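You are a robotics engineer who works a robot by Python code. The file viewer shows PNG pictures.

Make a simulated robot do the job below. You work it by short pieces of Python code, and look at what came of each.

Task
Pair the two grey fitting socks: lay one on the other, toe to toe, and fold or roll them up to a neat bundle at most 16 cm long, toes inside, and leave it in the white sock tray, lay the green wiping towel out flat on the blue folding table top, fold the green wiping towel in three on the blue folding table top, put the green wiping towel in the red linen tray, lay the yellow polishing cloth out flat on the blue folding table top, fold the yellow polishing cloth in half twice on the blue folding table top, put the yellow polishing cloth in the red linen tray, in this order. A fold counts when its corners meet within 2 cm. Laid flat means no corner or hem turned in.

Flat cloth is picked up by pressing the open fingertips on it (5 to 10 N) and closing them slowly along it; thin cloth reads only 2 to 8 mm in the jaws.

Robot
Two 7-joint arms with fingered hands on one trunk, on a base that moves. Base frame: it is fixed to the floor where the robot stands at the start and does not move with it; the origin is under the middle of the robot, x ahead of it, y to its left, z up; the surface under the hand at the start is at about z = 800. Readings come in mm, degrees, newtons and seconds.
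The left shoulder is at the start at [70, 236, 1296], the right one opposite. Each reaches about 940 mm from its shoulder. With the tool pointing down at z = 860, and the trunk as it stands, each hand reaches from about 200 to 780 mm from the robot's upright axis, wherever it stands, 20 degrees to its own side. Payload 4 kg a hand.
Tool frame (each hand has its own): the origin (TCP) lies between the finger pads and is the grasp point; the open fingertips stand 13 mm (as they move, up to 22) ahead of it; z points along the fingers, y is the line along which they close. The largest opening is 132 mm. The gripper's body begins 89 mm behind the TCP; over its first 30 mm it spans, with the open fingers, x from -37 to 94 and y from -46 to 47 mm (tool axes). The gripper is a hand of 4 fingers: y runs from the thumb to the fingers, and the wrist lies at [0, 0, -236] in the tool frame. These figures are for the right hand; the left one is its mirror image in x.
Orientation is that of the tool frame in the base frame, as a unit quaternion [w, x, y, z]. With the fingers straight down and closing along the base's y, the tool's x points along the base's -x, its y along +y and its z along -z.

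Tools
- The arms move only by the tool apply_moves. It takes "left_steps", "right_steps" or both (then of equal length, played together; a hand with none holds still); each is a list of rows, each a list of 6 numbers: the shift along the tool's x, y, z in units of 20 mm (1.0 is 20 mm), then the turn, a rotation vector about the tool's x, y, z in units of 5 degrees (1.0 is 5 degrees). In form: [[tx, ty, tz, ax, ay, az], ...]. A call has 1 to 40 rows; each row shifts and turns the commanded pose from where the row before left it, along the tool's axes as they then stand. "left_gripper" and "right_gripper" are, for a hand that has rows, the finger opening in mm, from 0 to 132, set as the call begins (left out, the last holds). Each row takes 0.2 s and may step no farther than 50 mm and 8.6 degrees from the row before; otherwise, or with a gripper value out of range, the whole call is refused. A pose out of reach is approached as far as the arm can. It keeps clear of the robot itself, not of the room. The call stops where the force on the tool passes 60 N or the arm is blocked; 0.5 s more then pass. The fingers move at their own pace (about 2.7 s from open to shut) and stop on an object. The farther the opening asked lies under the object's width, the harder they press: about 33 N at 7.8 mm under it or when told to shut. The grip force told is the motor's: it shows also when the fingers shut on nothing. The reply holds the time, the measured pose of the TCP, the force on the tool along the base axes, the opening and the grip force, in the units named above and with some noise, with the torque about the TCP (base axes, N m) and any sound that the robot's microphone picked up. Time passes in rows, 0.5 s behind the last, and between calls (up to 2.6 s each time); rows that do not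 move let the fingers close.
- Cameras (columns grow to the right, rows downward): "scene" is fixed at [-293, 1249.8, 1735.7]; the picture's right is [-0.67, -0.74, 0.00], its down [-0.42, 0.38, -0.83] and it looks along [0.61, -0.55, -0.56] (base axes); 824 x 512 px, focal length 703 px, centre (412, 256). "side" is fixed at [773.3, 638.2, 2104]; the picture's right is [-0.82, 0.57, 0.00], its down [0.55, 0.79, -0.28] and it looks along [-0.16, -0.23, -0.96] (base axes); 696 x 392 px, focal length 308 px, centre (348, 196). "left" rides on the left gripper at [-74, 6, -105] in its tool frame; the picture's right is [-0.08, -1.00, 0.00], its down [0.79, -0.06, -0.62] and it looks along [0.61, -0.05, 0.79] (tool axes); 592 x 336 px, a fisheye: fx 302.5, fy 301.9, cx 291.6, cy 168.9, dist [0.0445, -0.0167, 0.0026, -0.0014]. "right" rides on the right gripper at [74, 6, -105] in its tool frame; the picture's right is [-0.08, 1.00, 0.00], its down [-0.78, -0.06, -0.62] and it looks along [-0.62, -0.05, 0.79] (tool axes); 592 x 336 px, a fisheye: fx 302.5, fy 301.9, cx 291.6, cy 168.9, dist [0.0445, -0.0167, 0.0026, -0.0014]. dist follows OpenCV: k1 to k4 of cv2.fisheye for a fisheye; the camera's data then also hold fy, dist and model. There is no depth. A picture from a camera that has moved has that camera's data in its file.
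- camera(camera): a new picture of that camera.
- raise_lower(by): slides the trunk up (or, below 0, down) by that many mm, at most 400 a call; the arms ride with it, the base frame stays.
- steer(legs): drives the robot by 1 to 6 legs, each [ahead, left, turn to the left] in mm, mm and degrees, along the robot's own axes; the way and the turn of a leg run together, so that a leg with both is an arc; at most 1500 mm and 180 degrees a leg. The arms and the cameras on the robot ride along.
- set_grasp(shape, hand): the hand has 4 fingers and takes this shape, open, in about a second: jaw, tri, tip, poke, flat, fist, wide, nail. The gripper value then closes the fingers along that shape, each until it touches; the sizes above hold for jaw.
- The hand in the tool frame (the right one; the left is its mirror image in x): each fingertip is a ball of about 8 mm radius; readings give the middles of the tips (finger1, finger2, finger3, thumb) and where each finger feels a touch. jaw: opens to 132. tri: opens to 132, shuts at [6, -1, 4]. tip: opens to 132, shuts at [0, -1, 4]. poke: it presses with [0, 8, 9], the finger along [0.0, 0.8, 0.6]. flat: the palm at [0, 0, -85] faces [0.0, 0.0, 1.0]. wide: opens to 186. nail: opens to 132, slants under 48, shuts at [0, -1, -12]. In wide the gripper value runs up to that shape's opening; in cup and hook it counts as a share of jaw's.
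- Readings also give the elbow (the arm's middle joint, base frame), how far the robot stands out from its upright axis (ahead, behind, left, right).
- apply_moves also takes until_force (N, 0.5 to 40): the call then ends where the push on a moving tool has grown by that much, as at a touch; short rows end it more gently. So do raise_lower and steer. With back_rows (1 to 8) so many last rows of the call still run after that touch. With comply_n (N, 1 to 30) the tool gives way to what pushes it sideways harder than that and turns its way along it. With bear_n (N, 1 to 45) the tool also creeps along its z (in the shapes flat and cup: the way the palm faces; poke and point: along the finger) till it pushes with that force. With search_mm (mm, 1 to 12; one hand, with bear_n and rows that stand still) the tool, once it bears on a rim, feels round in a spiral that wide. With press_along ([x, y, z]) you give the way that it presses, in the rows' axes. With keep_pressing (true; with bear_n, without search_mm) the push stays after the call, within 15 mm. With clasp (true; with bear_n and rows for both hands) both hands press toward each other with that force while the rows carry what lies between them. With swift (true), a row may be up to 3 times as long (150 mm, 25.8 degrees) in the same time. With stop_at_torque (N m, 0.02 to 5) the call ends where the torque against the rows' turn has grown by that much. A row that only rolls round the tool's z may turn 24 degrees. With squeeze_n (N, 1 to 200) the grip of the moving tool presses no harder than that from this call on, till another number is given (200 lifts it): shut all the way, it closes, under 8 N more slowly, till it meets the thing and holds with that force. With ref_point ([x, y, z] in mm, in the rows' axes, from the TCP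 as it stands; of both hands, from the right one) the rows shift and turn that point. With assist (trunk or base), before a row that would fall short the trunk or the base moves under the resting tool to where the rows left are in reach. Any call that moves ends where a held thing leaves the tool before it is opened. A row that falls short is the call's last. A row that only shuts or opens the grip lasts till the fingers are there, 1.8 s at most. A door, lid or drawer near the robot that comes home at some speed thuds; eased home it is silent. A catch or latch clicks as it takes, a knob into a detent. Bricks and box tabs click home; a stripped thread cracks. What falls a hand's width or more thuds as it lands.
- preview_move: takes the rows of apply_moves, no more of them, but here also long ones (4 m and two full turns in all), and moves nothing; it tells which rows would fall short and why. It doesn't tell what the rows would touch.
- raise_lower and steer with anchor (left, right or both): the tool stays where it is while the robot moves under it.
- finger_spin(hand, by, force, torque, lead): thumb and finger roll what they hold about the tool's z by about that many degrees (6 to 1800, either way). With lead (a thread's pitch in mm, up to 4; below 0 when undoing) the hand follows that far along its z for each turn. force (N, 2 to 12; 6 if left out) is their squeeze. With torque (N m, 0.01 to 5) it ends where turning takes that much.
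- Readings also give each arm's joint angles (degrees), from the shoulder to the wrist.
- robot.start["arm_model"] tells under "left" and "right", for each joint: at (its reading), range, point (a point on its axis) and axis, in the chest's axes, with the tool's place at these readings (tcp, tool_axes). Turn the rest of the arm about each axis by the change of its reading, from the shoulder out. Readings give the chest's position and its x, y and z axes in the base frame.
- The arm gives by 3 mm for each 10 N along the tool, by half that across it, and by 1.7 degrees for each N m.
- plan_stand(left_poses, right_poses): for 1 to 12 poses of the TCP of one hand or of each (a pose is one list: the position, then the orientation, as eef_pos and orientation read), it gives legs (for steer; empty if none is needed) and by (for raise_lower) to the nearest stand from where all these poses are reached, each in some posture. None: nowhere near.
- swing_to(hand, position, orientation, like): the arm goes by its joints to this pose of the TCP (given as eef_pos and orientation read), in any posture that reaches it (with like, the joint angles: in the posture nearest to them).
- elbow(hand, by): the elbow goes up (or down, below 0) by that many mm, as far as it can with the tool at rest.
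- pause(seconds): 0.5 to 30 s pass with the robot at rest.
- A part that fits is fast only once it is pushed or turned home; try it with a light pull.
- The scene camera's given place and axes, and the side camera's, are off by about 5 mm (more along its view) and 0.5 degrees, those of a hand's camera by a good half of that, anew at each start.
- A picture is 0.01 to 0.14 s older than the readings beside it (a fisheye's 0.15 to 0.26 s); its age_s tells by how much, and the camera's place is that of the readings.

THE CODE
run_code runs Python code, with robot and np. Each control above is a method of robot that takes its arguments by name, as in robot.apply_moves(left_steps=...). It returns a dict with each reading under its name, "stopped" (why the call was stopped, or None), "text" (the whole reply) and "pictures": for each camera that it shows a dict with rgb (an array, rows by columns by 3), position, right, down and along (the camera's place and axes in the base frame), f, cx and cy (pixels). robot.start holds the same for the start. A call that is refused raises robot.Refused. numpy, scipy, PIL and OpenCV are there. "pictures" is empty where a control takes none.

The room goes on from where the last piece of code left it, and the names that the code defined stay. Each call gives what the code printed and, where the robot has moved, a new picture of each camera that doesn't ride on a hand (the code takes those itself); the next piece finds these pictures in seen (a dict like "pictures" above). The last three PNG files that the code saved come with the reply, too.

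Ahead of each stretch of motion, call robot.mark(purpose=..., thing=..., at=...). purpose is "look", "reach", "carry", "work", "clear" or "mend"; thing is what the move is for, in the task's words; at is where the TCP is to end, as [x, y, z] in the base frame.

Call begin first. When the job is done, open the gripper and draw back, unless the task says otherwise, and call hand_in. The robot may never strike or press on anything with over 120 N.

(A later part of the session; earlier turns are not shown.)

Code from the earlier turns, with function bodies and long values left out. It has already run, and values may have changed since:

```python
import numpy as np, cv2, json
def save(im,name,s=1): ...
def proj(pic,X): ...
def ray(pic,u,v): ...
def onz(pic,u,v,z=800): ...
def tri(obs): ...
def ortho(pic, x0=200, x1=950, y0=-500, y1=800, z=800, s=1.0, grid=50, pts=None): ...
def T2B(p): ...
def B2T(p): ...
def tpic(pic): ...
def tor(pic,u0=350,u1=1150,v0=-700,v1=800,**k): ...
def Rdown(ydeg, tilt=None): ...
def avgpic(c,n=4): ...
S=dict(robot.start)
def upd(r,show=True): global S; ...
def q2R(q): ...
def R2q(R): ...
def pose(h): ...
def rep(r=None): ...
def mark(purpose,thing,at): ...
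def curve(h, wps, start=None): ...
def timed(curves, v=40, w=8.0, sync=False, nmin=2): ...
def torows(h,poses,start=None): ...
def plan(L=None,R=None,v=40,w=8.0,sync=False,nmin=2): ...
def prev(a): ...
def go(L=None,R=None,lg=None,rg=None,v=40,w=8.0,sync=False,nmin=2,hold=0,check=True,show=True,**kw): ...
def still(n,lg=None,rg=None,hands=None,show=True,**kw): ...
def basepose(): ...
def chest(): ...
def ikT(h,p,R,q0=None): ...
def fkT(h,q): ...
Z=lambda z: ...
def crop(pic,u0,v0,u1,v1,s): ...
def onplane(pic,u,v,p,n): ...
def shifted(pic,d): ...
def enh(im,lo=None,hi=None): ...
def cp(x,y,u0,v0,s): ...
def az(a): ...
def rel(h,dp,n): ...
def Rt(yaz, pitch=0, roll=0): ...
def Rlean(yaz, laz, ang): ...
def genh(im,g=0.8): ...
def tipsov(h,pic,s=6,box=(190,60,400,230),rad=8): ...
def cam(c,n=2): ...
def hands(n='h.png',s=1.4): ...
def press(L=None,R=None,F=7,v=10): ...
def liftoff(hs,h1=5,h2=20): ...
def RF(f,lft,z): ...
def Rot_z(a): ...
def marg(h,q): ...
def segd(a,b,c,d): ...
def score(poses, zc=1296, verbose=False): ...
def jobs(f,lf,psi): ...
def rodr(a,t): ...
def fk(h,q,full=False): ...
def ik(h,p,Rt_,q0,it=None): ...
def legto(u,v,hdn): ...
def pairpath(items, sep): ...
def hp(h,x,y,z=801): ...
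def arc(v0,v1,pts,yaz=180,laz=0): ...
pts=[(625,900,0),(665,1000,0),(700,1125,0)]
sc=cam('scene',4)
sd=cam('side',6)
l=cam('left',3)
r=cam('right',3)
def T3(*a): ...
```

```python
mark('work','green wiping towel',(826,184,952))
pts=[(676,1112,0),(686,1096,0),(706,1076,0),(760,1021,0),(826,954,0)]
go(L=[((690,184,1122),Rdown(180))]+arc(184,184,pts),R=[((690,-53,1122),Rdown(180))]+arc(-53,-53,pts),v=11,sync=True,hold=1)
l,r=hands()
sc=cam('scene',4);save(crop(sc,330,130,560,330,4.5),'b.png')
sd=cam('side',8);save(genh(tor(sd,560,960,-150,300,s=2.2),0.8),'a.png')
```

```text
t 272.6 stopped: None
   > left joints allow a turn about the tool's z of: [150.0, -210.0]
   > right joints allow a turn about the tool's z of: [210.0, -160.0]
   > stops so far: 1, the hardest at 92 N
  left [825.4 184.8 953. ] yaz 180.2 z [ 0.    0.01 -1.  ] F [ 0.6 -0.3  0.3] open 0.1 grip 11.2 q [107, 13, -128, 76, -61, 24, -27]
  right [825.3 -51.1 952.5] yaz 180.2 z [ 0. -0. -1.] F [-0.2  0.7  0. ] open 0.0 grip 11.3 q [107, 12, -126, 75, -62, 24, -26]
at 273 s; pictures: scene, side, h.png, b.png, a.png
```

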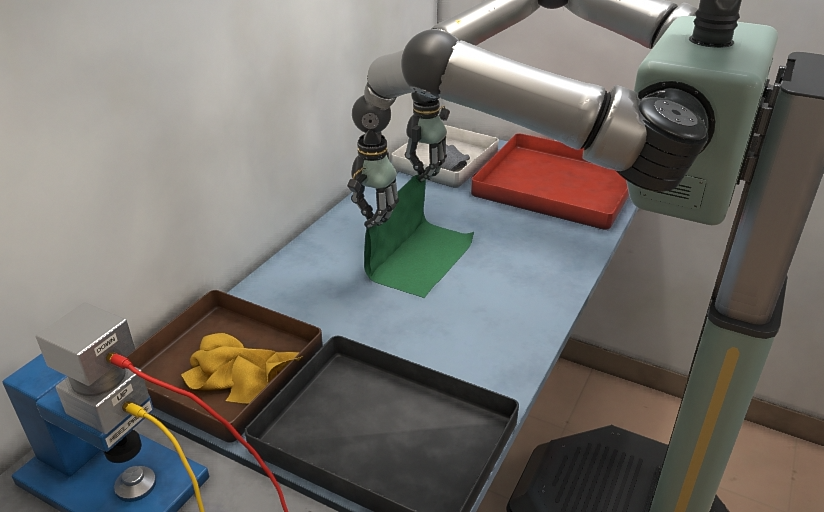

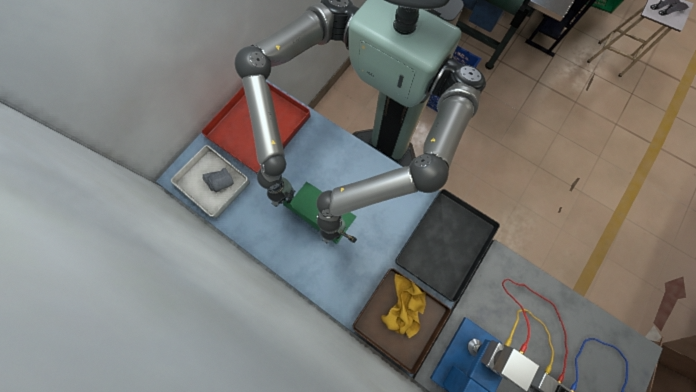

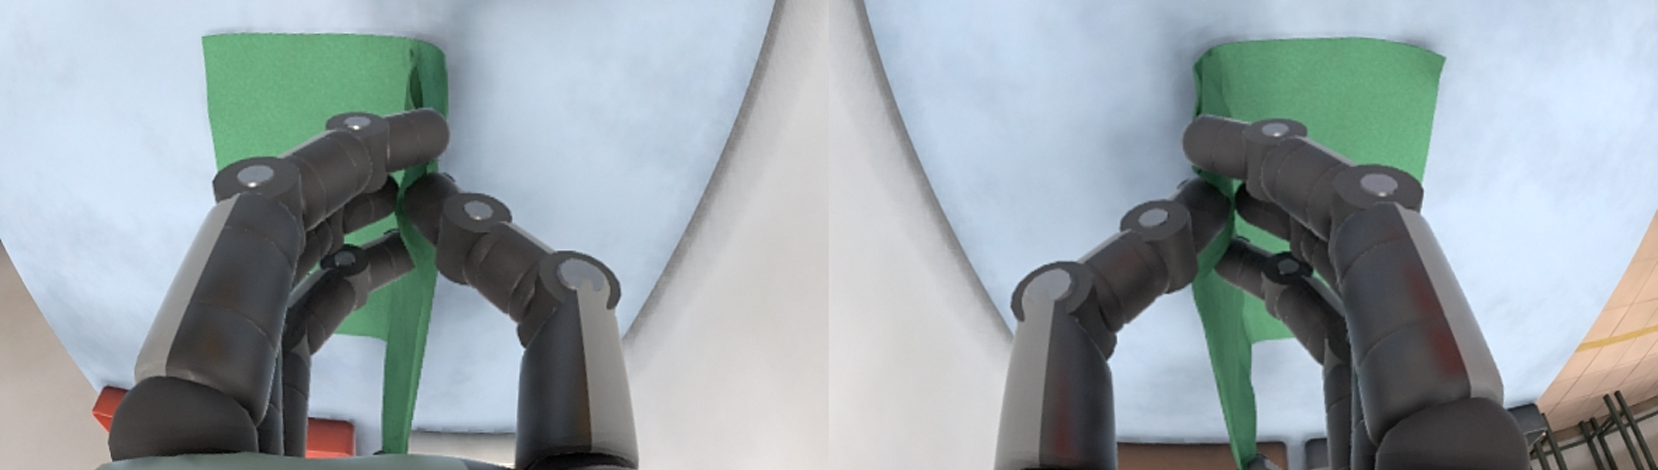

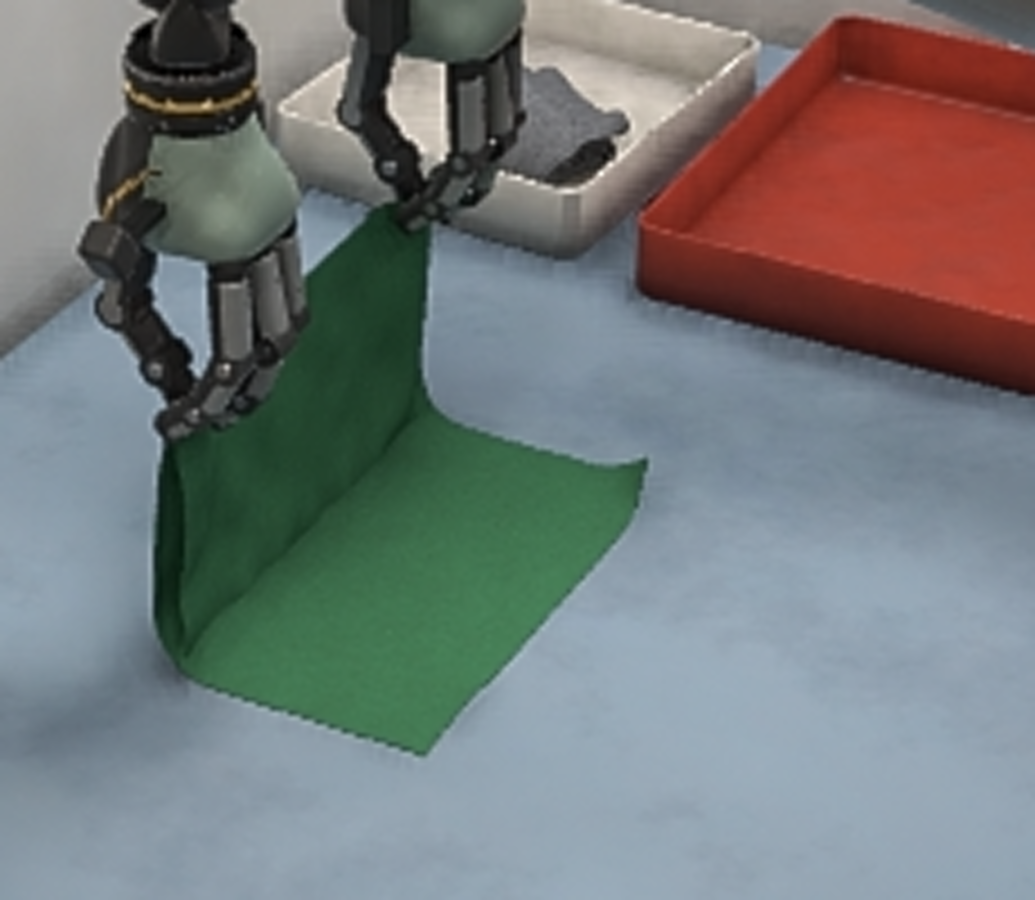

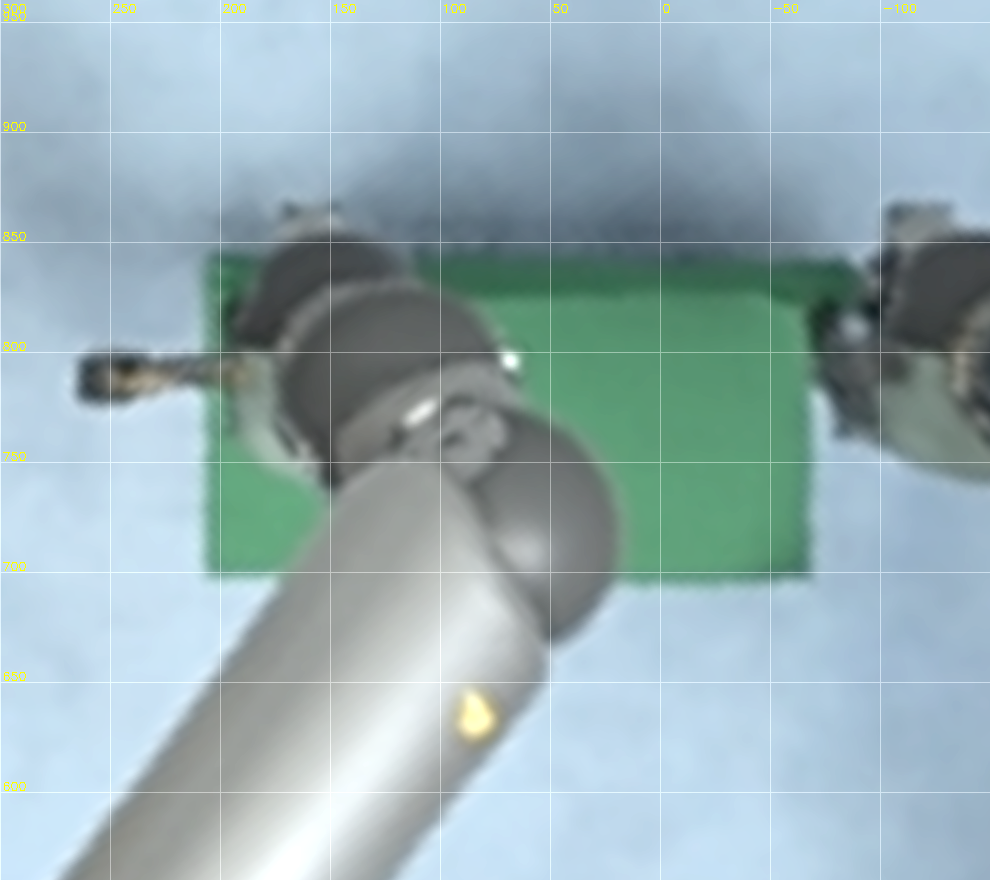

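```python
mark('work','green wiping towel',(707,185,834))
go(L=[((841,186,948),Rdown(180))],R=[((841,-51,948),Rdown(180))],v=6,sync=True,show=False)
pts=[(825,940,3),(798,925,9),(758,890,22),(728,856,35),(716,843,40)]
go(L=arc(186,186,pts),R=arc(-51,-51,pts),v=11,w=4,sync=True)
l,r=hands()
sc=cam('scene',4);save(crop(sc,330,170,560,330,4.5),'b.png')
sd=cam('side',8);save(genh(tor(sd,560,960,-150,300,s=2.2),0.8),'a.png')
```

```text
t 278.2 stopped: None
   > left joints allow a turn about the tool's z of: [180.0, -360.0]
   > right joints allow a turn about the tool's z of: [360.0, -190.0]
   > stops so far: 1, the hardest at 92 N
  left [715.1 185.2 843. ] yaz 179.8 z [ 0.64  0.   -0.77] F [-0.   0.5  0.5] open 0.1 grip 11.0 q [86, 28, -125, 118, -52, -60, -10]
  right [713.9 -49.8 841.2] yaz 180.1 z [ 0.65  0.01 -0.76] F [-0.5  0.2  0.3] open 0.0 grip 11.1 q [86, 22, -126, 117, -57, -59, 0]
at 278 s; pictures: scene, side, h.png, b.png, a.png
```

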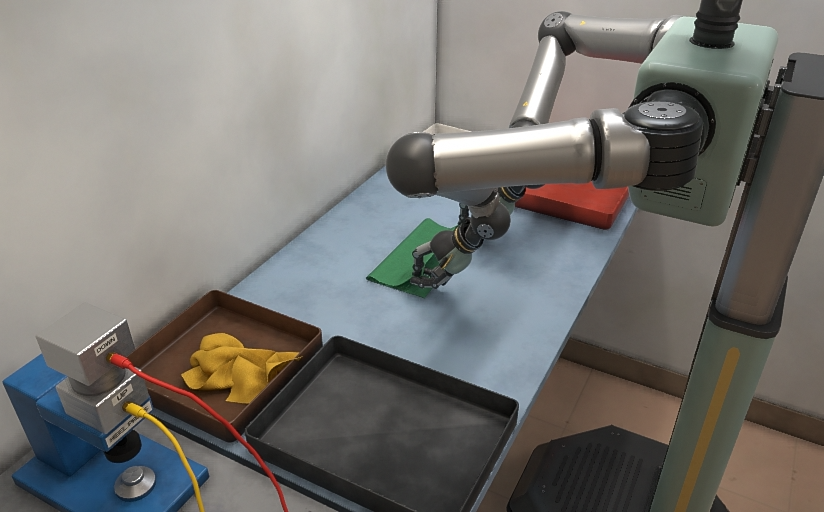

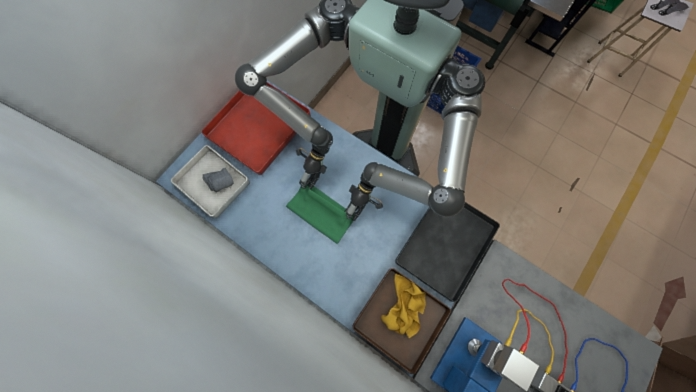

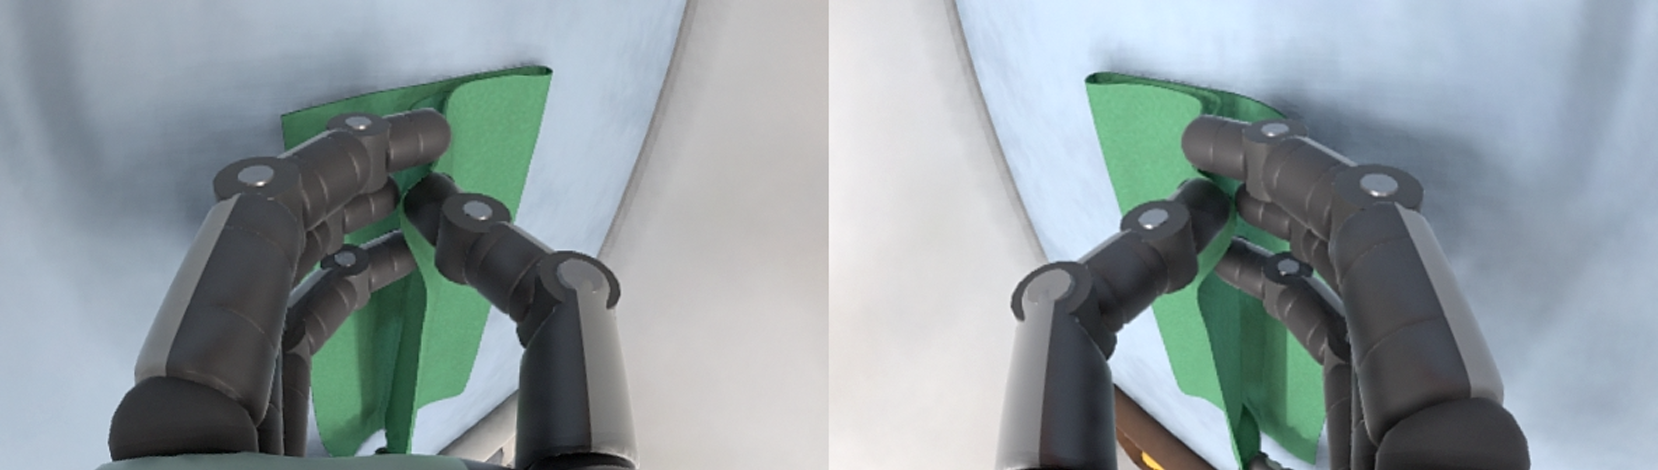

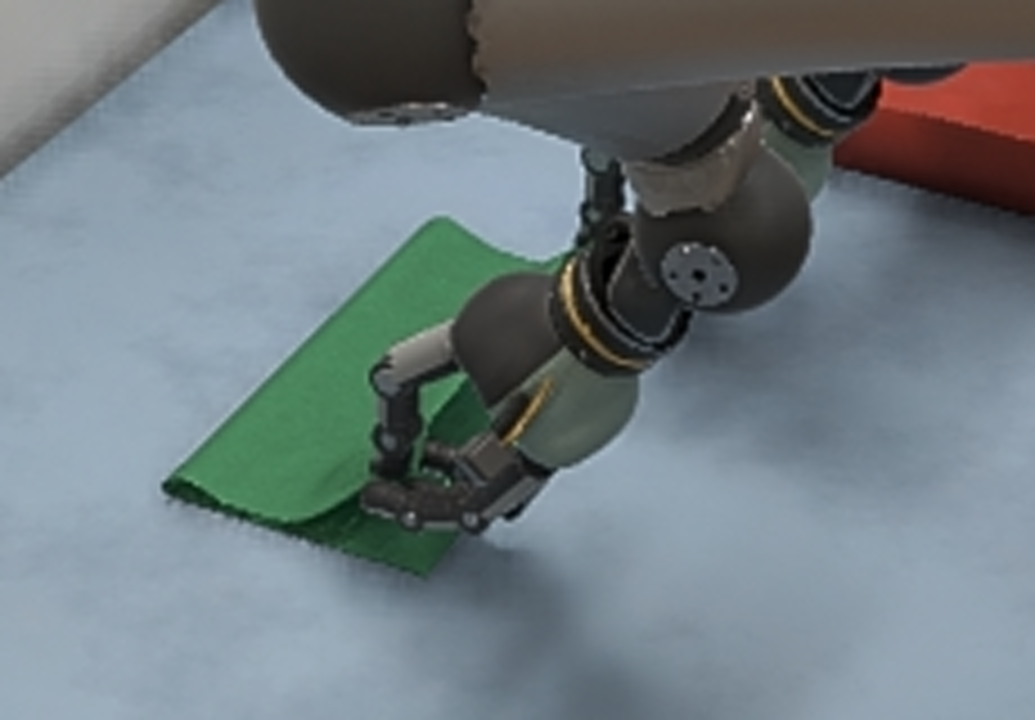

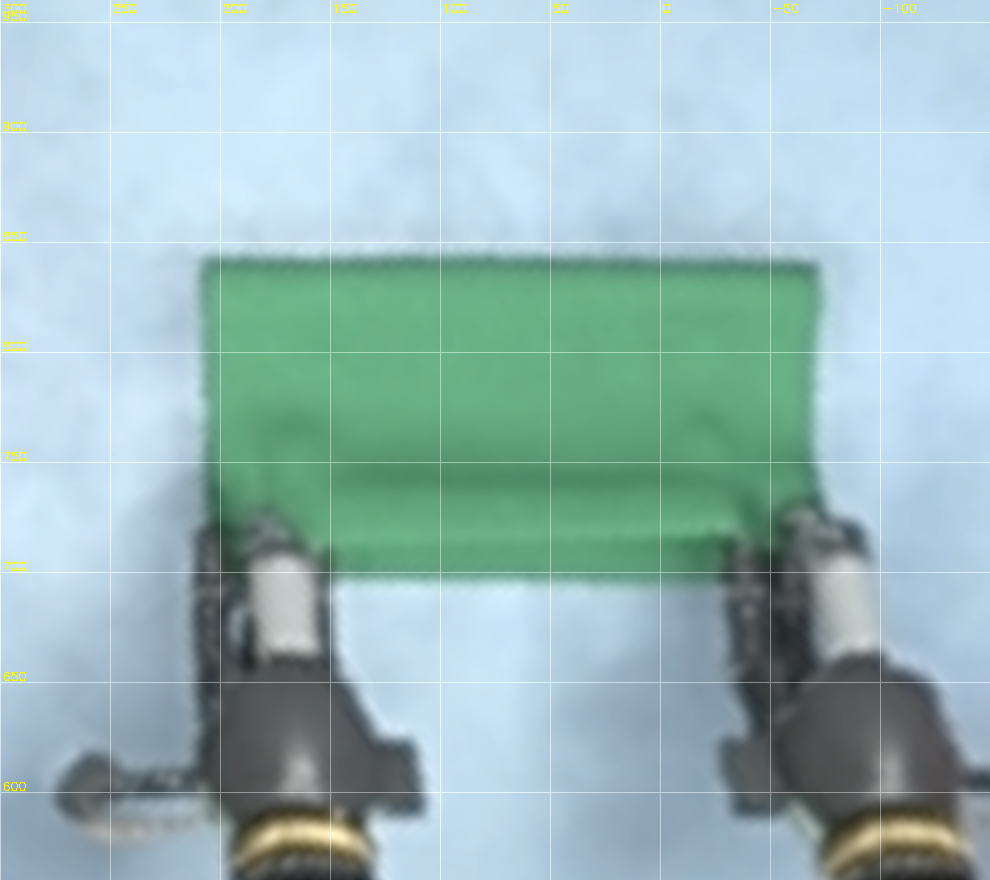

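```python
pts=[(708,836,43),(704,833,45)]
go(L=arc(186,186,pts),R=arc(-51,-51,pts),v=5,w=3,sync=True,until_force=6)
mark('clear','green wiping towel',(680,186,870))
still(6,lg=26,rg=26,show=False)
pts=[(690,836,43),(676,868,34)]
go(L=arc(186,186,pts),R=arc(-51,-51,pts),v=12,w=4,sync=True,hold=1)
l=cam('left',4);r=cam('right',4)
save(genh(np.hstack([crop(l,180,0,440,130,3.4),crop(r,150,0,410,130,3.4)]),0.7),'h.png')
sc=cam('scene',4);save(crop(sc,330,190,500,320,6),'b.png')
sd=cam('side',8);save(genh(tor(sd,560,960,-150,300,s=2.2),0.8),'a.png')
```

```text
t 279.9 stopped: None
   > left joints allow a turn about the tool's z of: [190.0, -360.0]
   > right joints allow a turn about the tool's z of: [360.0, -200.0]
   > stops so far: 1, the hardest at 92 N
  left [704.7 185.9 832.1] yaz 180.5 z [ 0.71 -0.   -0.71] F [ 0.5 -1.6  0. ] open 0.1 grip 10.5 q [84, 27, -130, 119, -43, -69, -12]
  right [706.2 -52.1 831.6] yaz 180.0 z [ 0.71 -0.   -0.71] F [-0.3  2.3  0.1] open 0.0 grip 10.8 q [82, 21, -126, 116, -60, -68, 4]
t 284.3 stopped: None
   > left joints allow a turn about the tool's z of: [190.0, -180.0]
   > right joints allow a turn about the tool's z of: [160.0, -190.0]
   > stops so far: 1, the hardest at 92 N
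  left [676.1 186.3 868. ] yaz 180.1 z [ 0.56  0.   -0.83] F [-0.7  0.4  0. ] open 26.6 grip 0.1 q [82, 32, -113, 125, -72, -55, 2]
  right [675.2 -51.9 868.7] yaz 180.2 z [ 0.56  0.   -0.83] F [0.4 0.7 0.2] open 27.1 grip 0.1 q [85, 24, -117, 124, -74, -54, 11]
at 284 s; pictures: scene, side, h.png, b.png, a.png
```

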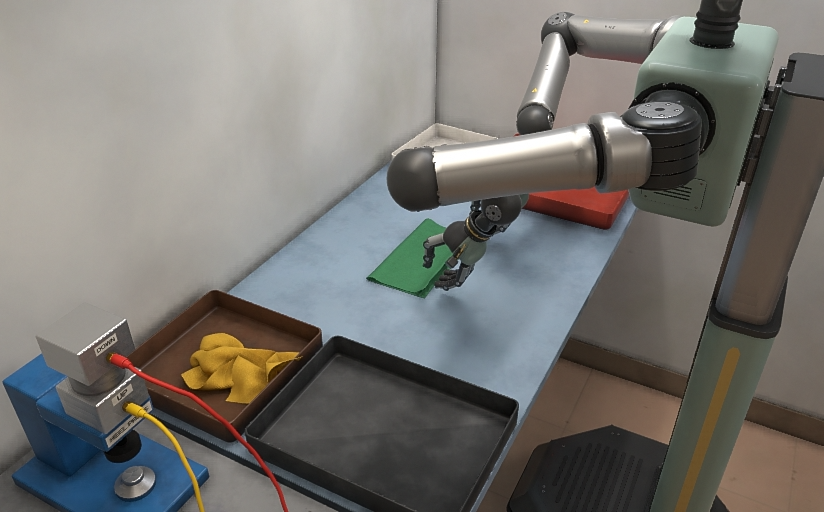

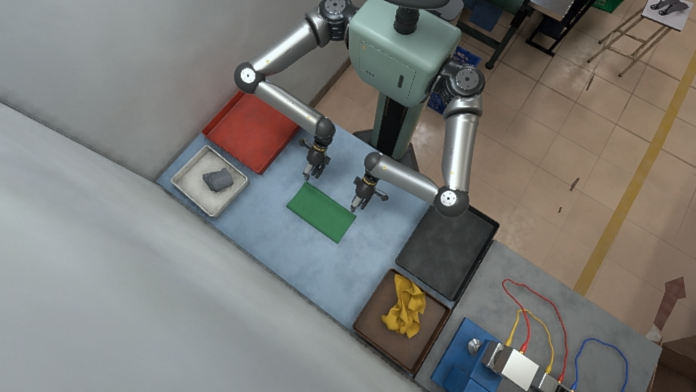

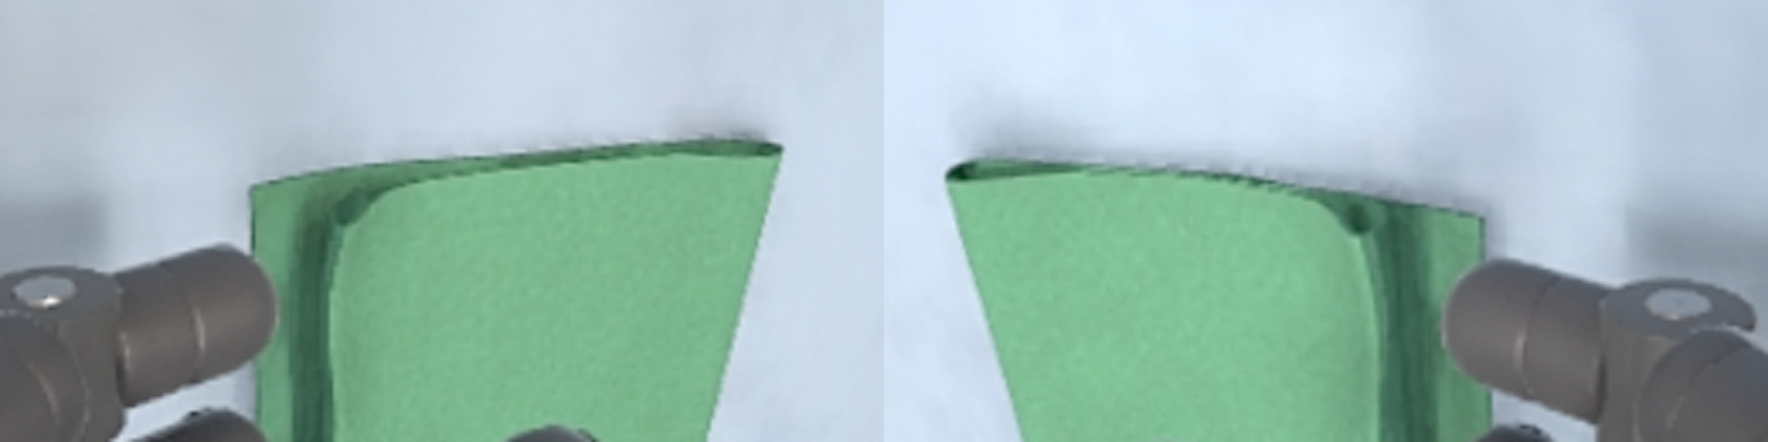

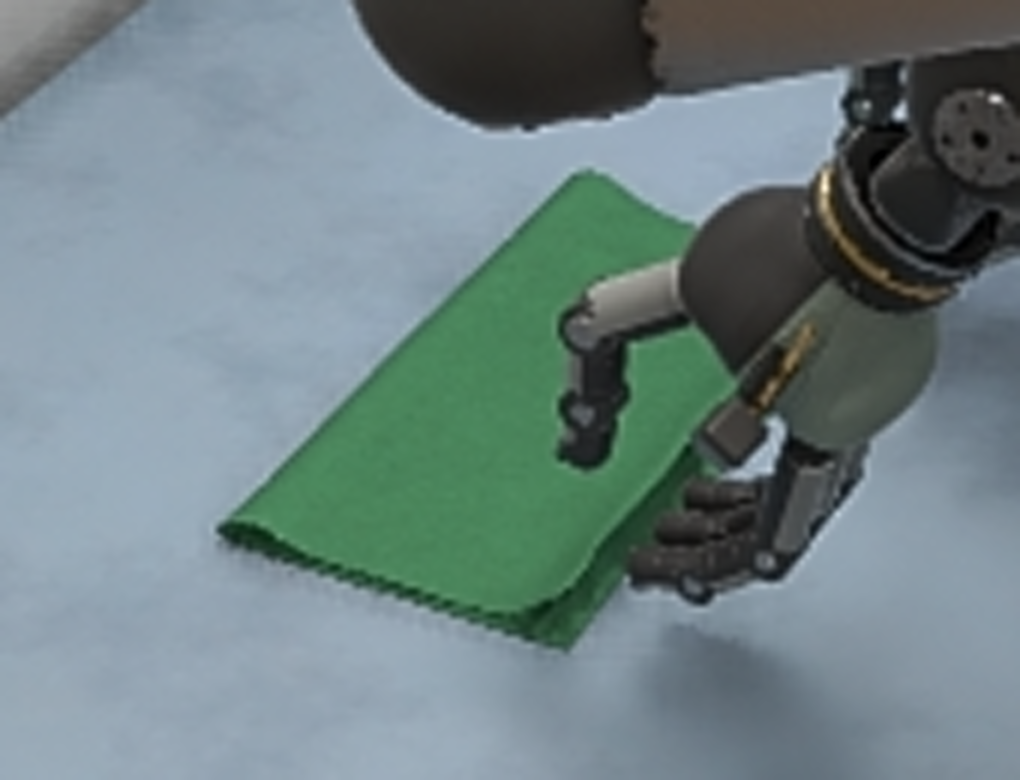

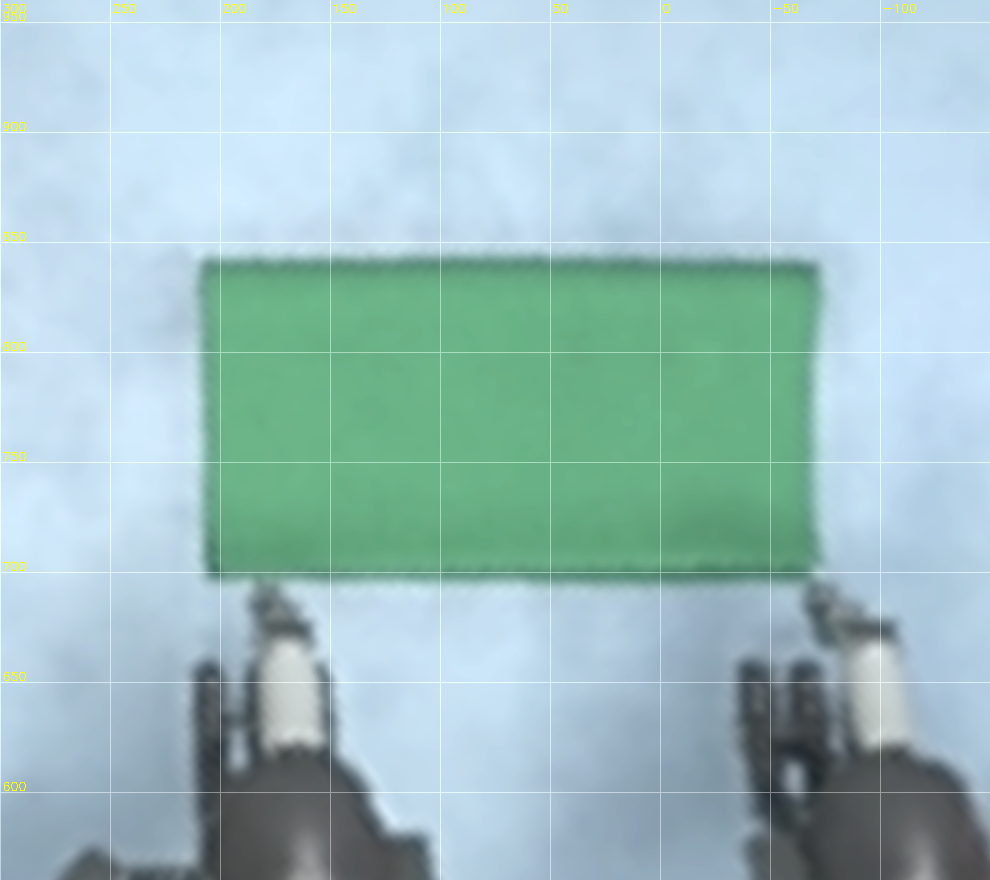

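```python
sc=cam('scene',10);l=cam('left',8);r=cam('right',8)
save(genh(crop(sc,360,265,440,305,13),0.6),'b.png')
save(genh(crop(l,245,30,425,85,9),0.6),'a.png')
save(genh(crop(r,160,30,340,85,9),0.6),'c.png')
```

```text
at 284 s; pictures: b.png, a.png, c.png
```

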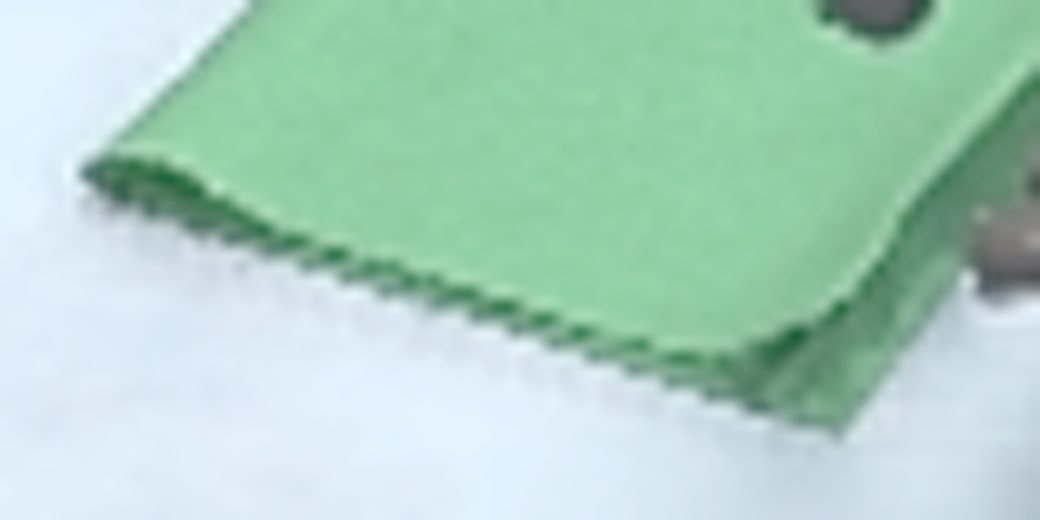

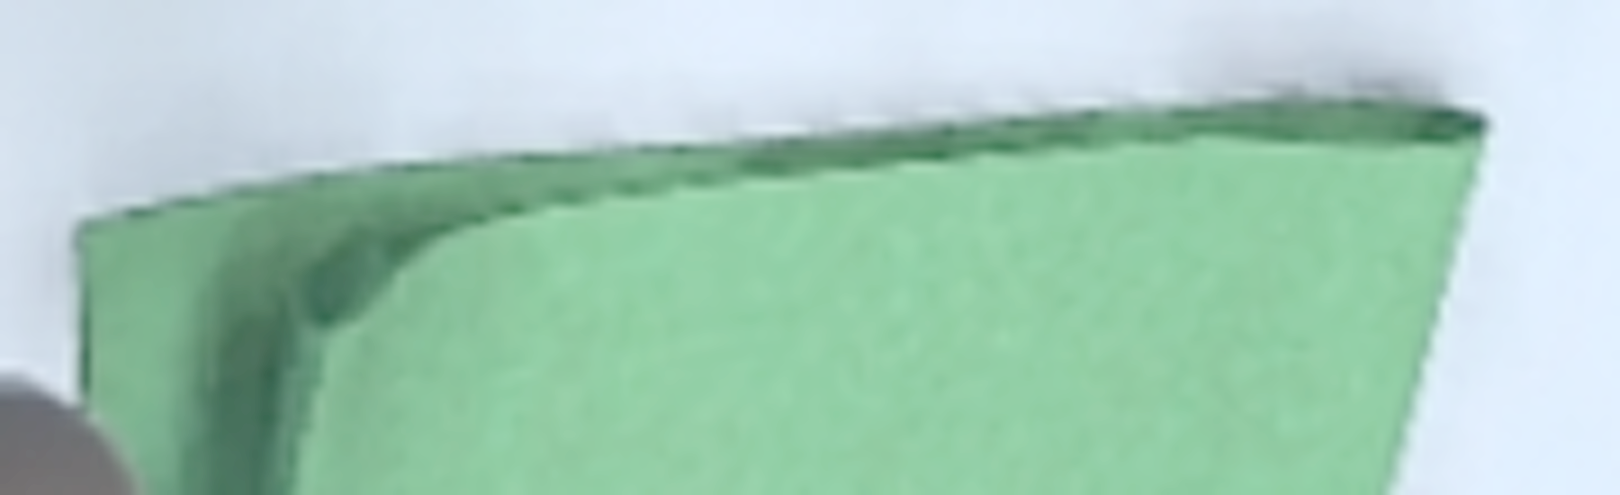

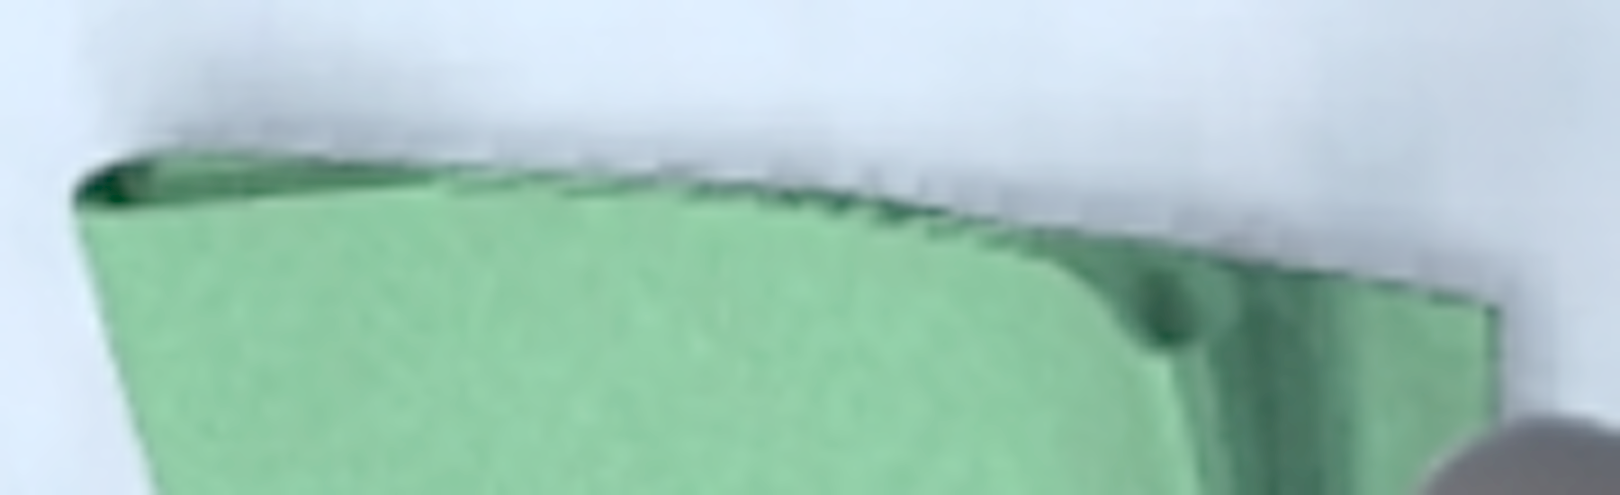

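```python
print('L crest end',T3((sc,*cp(835,308,360,265,13)),(l,*cp(312,320,245,30,9))))
print('L bottom corner',T3((sc,*cp(843,440,360,265,13)),(l,*cp(75,228,245,30,9))), onz(tpic(l),*cp(75,228,245,30,9),802))
print('L crease1',T3((sc,*cp(82,172,360,265,13)),(l,*cp(1490,124,245,30,9))))
for z in (810,815,820,825): print('R crest end',z,onz(tpic(r),*cp(1190,348,160,30,9),z))
print('R bottom corner',onz(tpic(r),*cp(1503,310,160,30,9),802))
print('R crease',onz(tpic(r),*cp(72,198,160,30,9),806),'inner hem?',onz(tpic(r),*cp(130,185,160,30,9),804))
print('L inner hem?',onz(tpic(l),*cp(1410,125,245,30,9),804))
```

```text
L crest end [691.  213.4 834.6]
L bottom corner [691.4 210.2 805.2] [694.84507011 209.02947479 802.        ]
L crease1 [836.2 211.4 809.9]
R crest end 810 [714.46959214 -63.08507253 810.        ]
R crest end 815 [710.86041901 -65.22564656 815.        ]
R crest end 820 [707.25124588 -67.36622059 820.        ]
R crest end 825 [703.64207275 -69.50679462 825.        ]
R bottom corner [695.03608503 -65.88045837 802.        ]
R crease [851.00755154 -64.43963883 806.        ] inner hem? [843.14902765 -65.35240548 804.        ]
L inner hem? [831.35919682 209.66109181 804.        ]
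at 284 s; pictures: none, as the robot has not moved
```

```python
mark('work','green wiping towel',(738,182,822))
pts=[(720,878,22),(756,862,10),(750,840,8),(741,826,8)]
go(L=arc(186,182,pts),R=arc(-52,-44,pts),lg=40,rg=40,v=16,w=6,sync=True,show=False)
for i in range(3):
    still(3,hands=['left','right'],bear_n=5,show=False)
    if min(S['left_contact_force'][2],S['right_contact_force'][2])>3: break
rep()
l,r=hands('h0.png')
mark('clear','green wiping towel',(790,170,885))
pts=[(743,842,7),(790,885,0)]
go(L=arc(182,172,pts),R=arc(-44,-34,pts),v=18,sync=True,hold=2)
l,r=hands()
sc=cam('scene',6);save(crop(sc,330,190,500,320,6),'b.png')
```

```text
left [742.4 181.3 821. ] yaz 180.2 z [ 0.14  0.   -0.99] F [-1.6  0.9  4.7] open 39.9 grip 0.2 q [81, 27, -106, 92, -67, -17, -26]
  right [740.8 -41.9 820.3] yaz 179.7 z [ 0.14  0.   -0.99] F [-0.5 -0.1  6.6] open 39.7 grip 0.2 q [83, 23, -110, 92, -65, -14, -21]
t 290.7 stopped: None
   > left_mean force: [-0.05, 0.04, 0.5]
   > right_mean force: [0.2, 0.17, 0.02]
   > left joints allow a turn about the tool's z of: [160.0, -210.0]
   > right joints allow a turn about the tool's z of: [200.0, -160.0]
   > stops so far: 1, the hardest at 92 N
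  left [788.3 169.2 884.1] yaz 179.7 z [-0. -0. -1.] F [-0.6 -0.2  0.4] open 39.7 grip 0.0 q [92, 19, -110, 79, -71, 6, -30]
  right [790.4 -35.2 883. ] yaz 180.0 z [ 0.01  0.   -1.  ] F [-0.   0.5 -0.6] open 40.7 grip 0.0 q [92, 16, -111, 78, -70, 6, -27]
at 291 s; pictures: scene, side, h0.png, h.png, b.png
```

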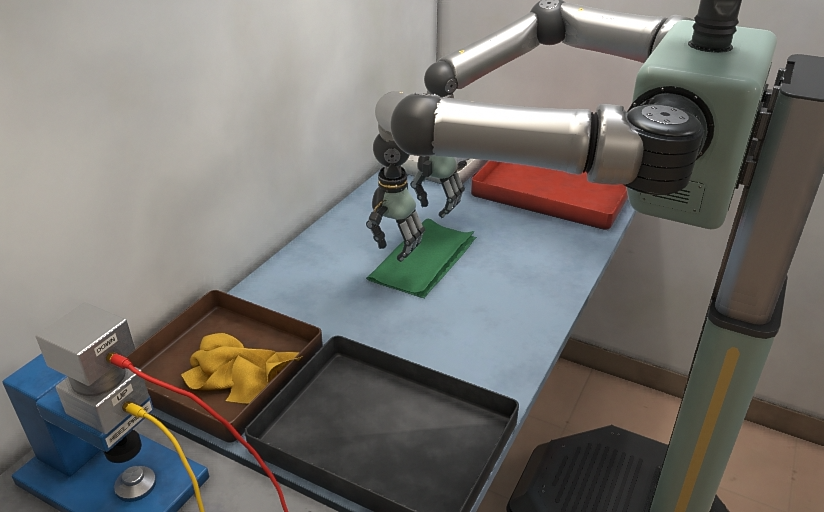

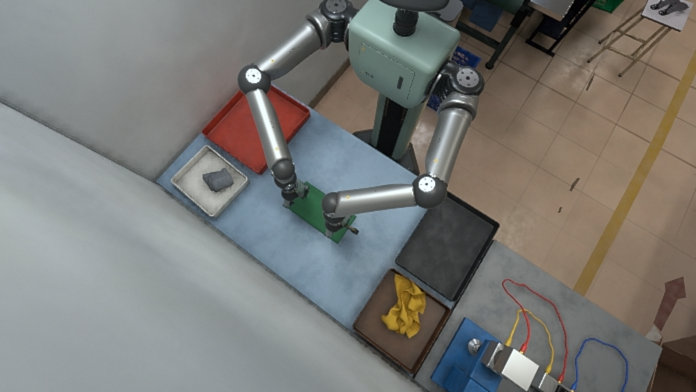

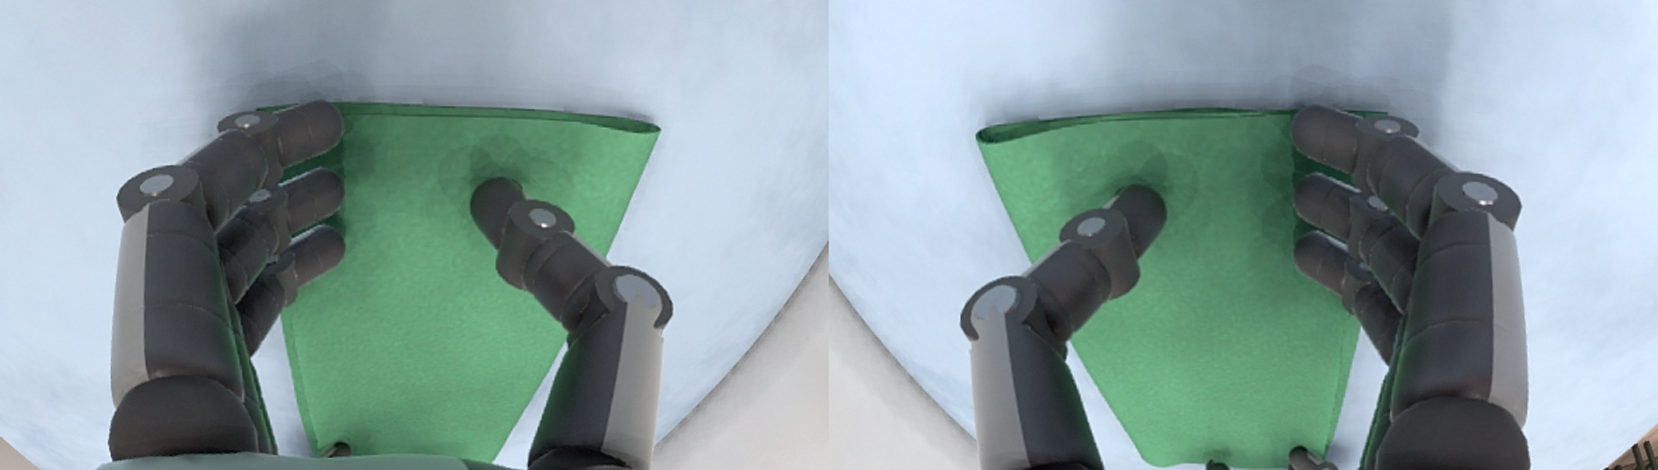

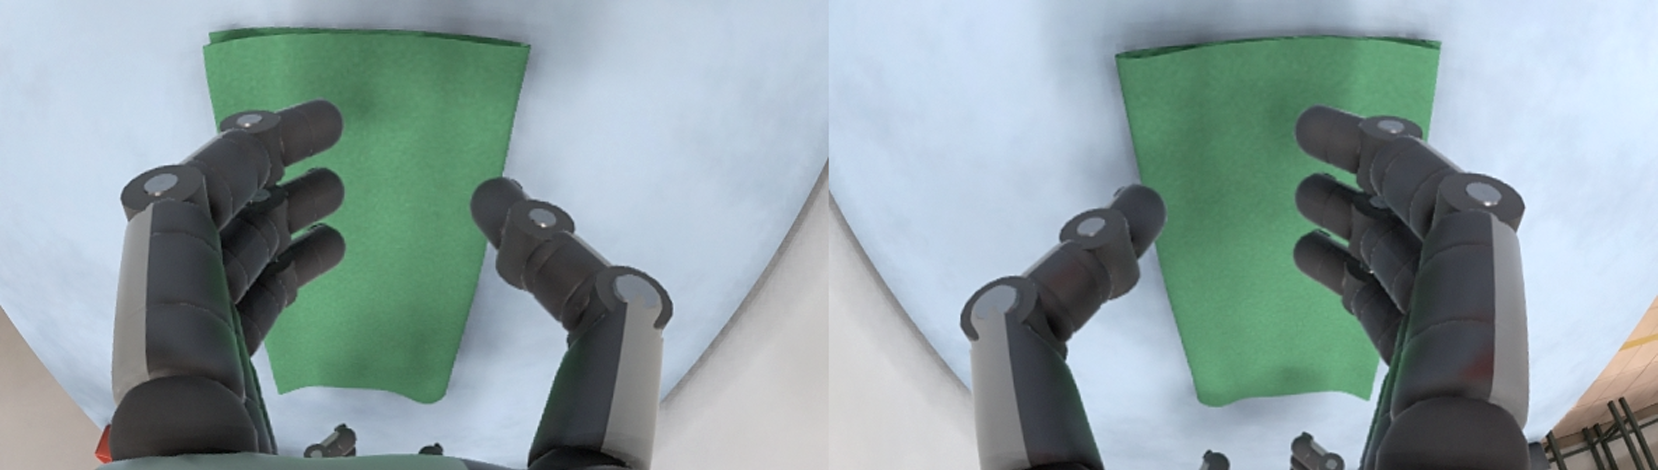

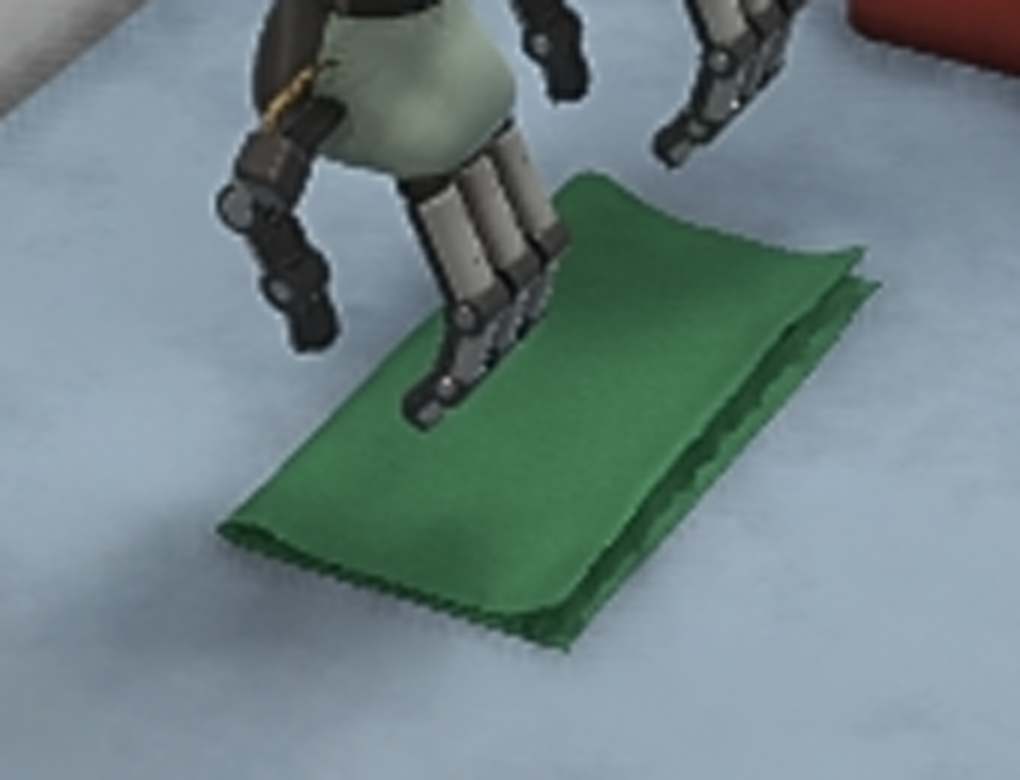

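```python
sc=cam('scene',10);l=cam('left',8);r=cam('right',8);sd=cam('side',8)
save(genh(np.hstack([crop(sc,390,270,440,305,14),crop(sc,440,218,490,253,14)]),0.6),'b.png')
save(genh(np.vstack([crop(l,135,10,255,50,12),crop(r,330,15,450,55,12)]),0.6),'a.png')
save(genh(np.vstack([crop(l,185,255,335,295,9),crop(r,250,255,400,295,9)]),0.6),'c.png')
```

```text
at 291 s; pictures: b.png, a.png, c.png
```

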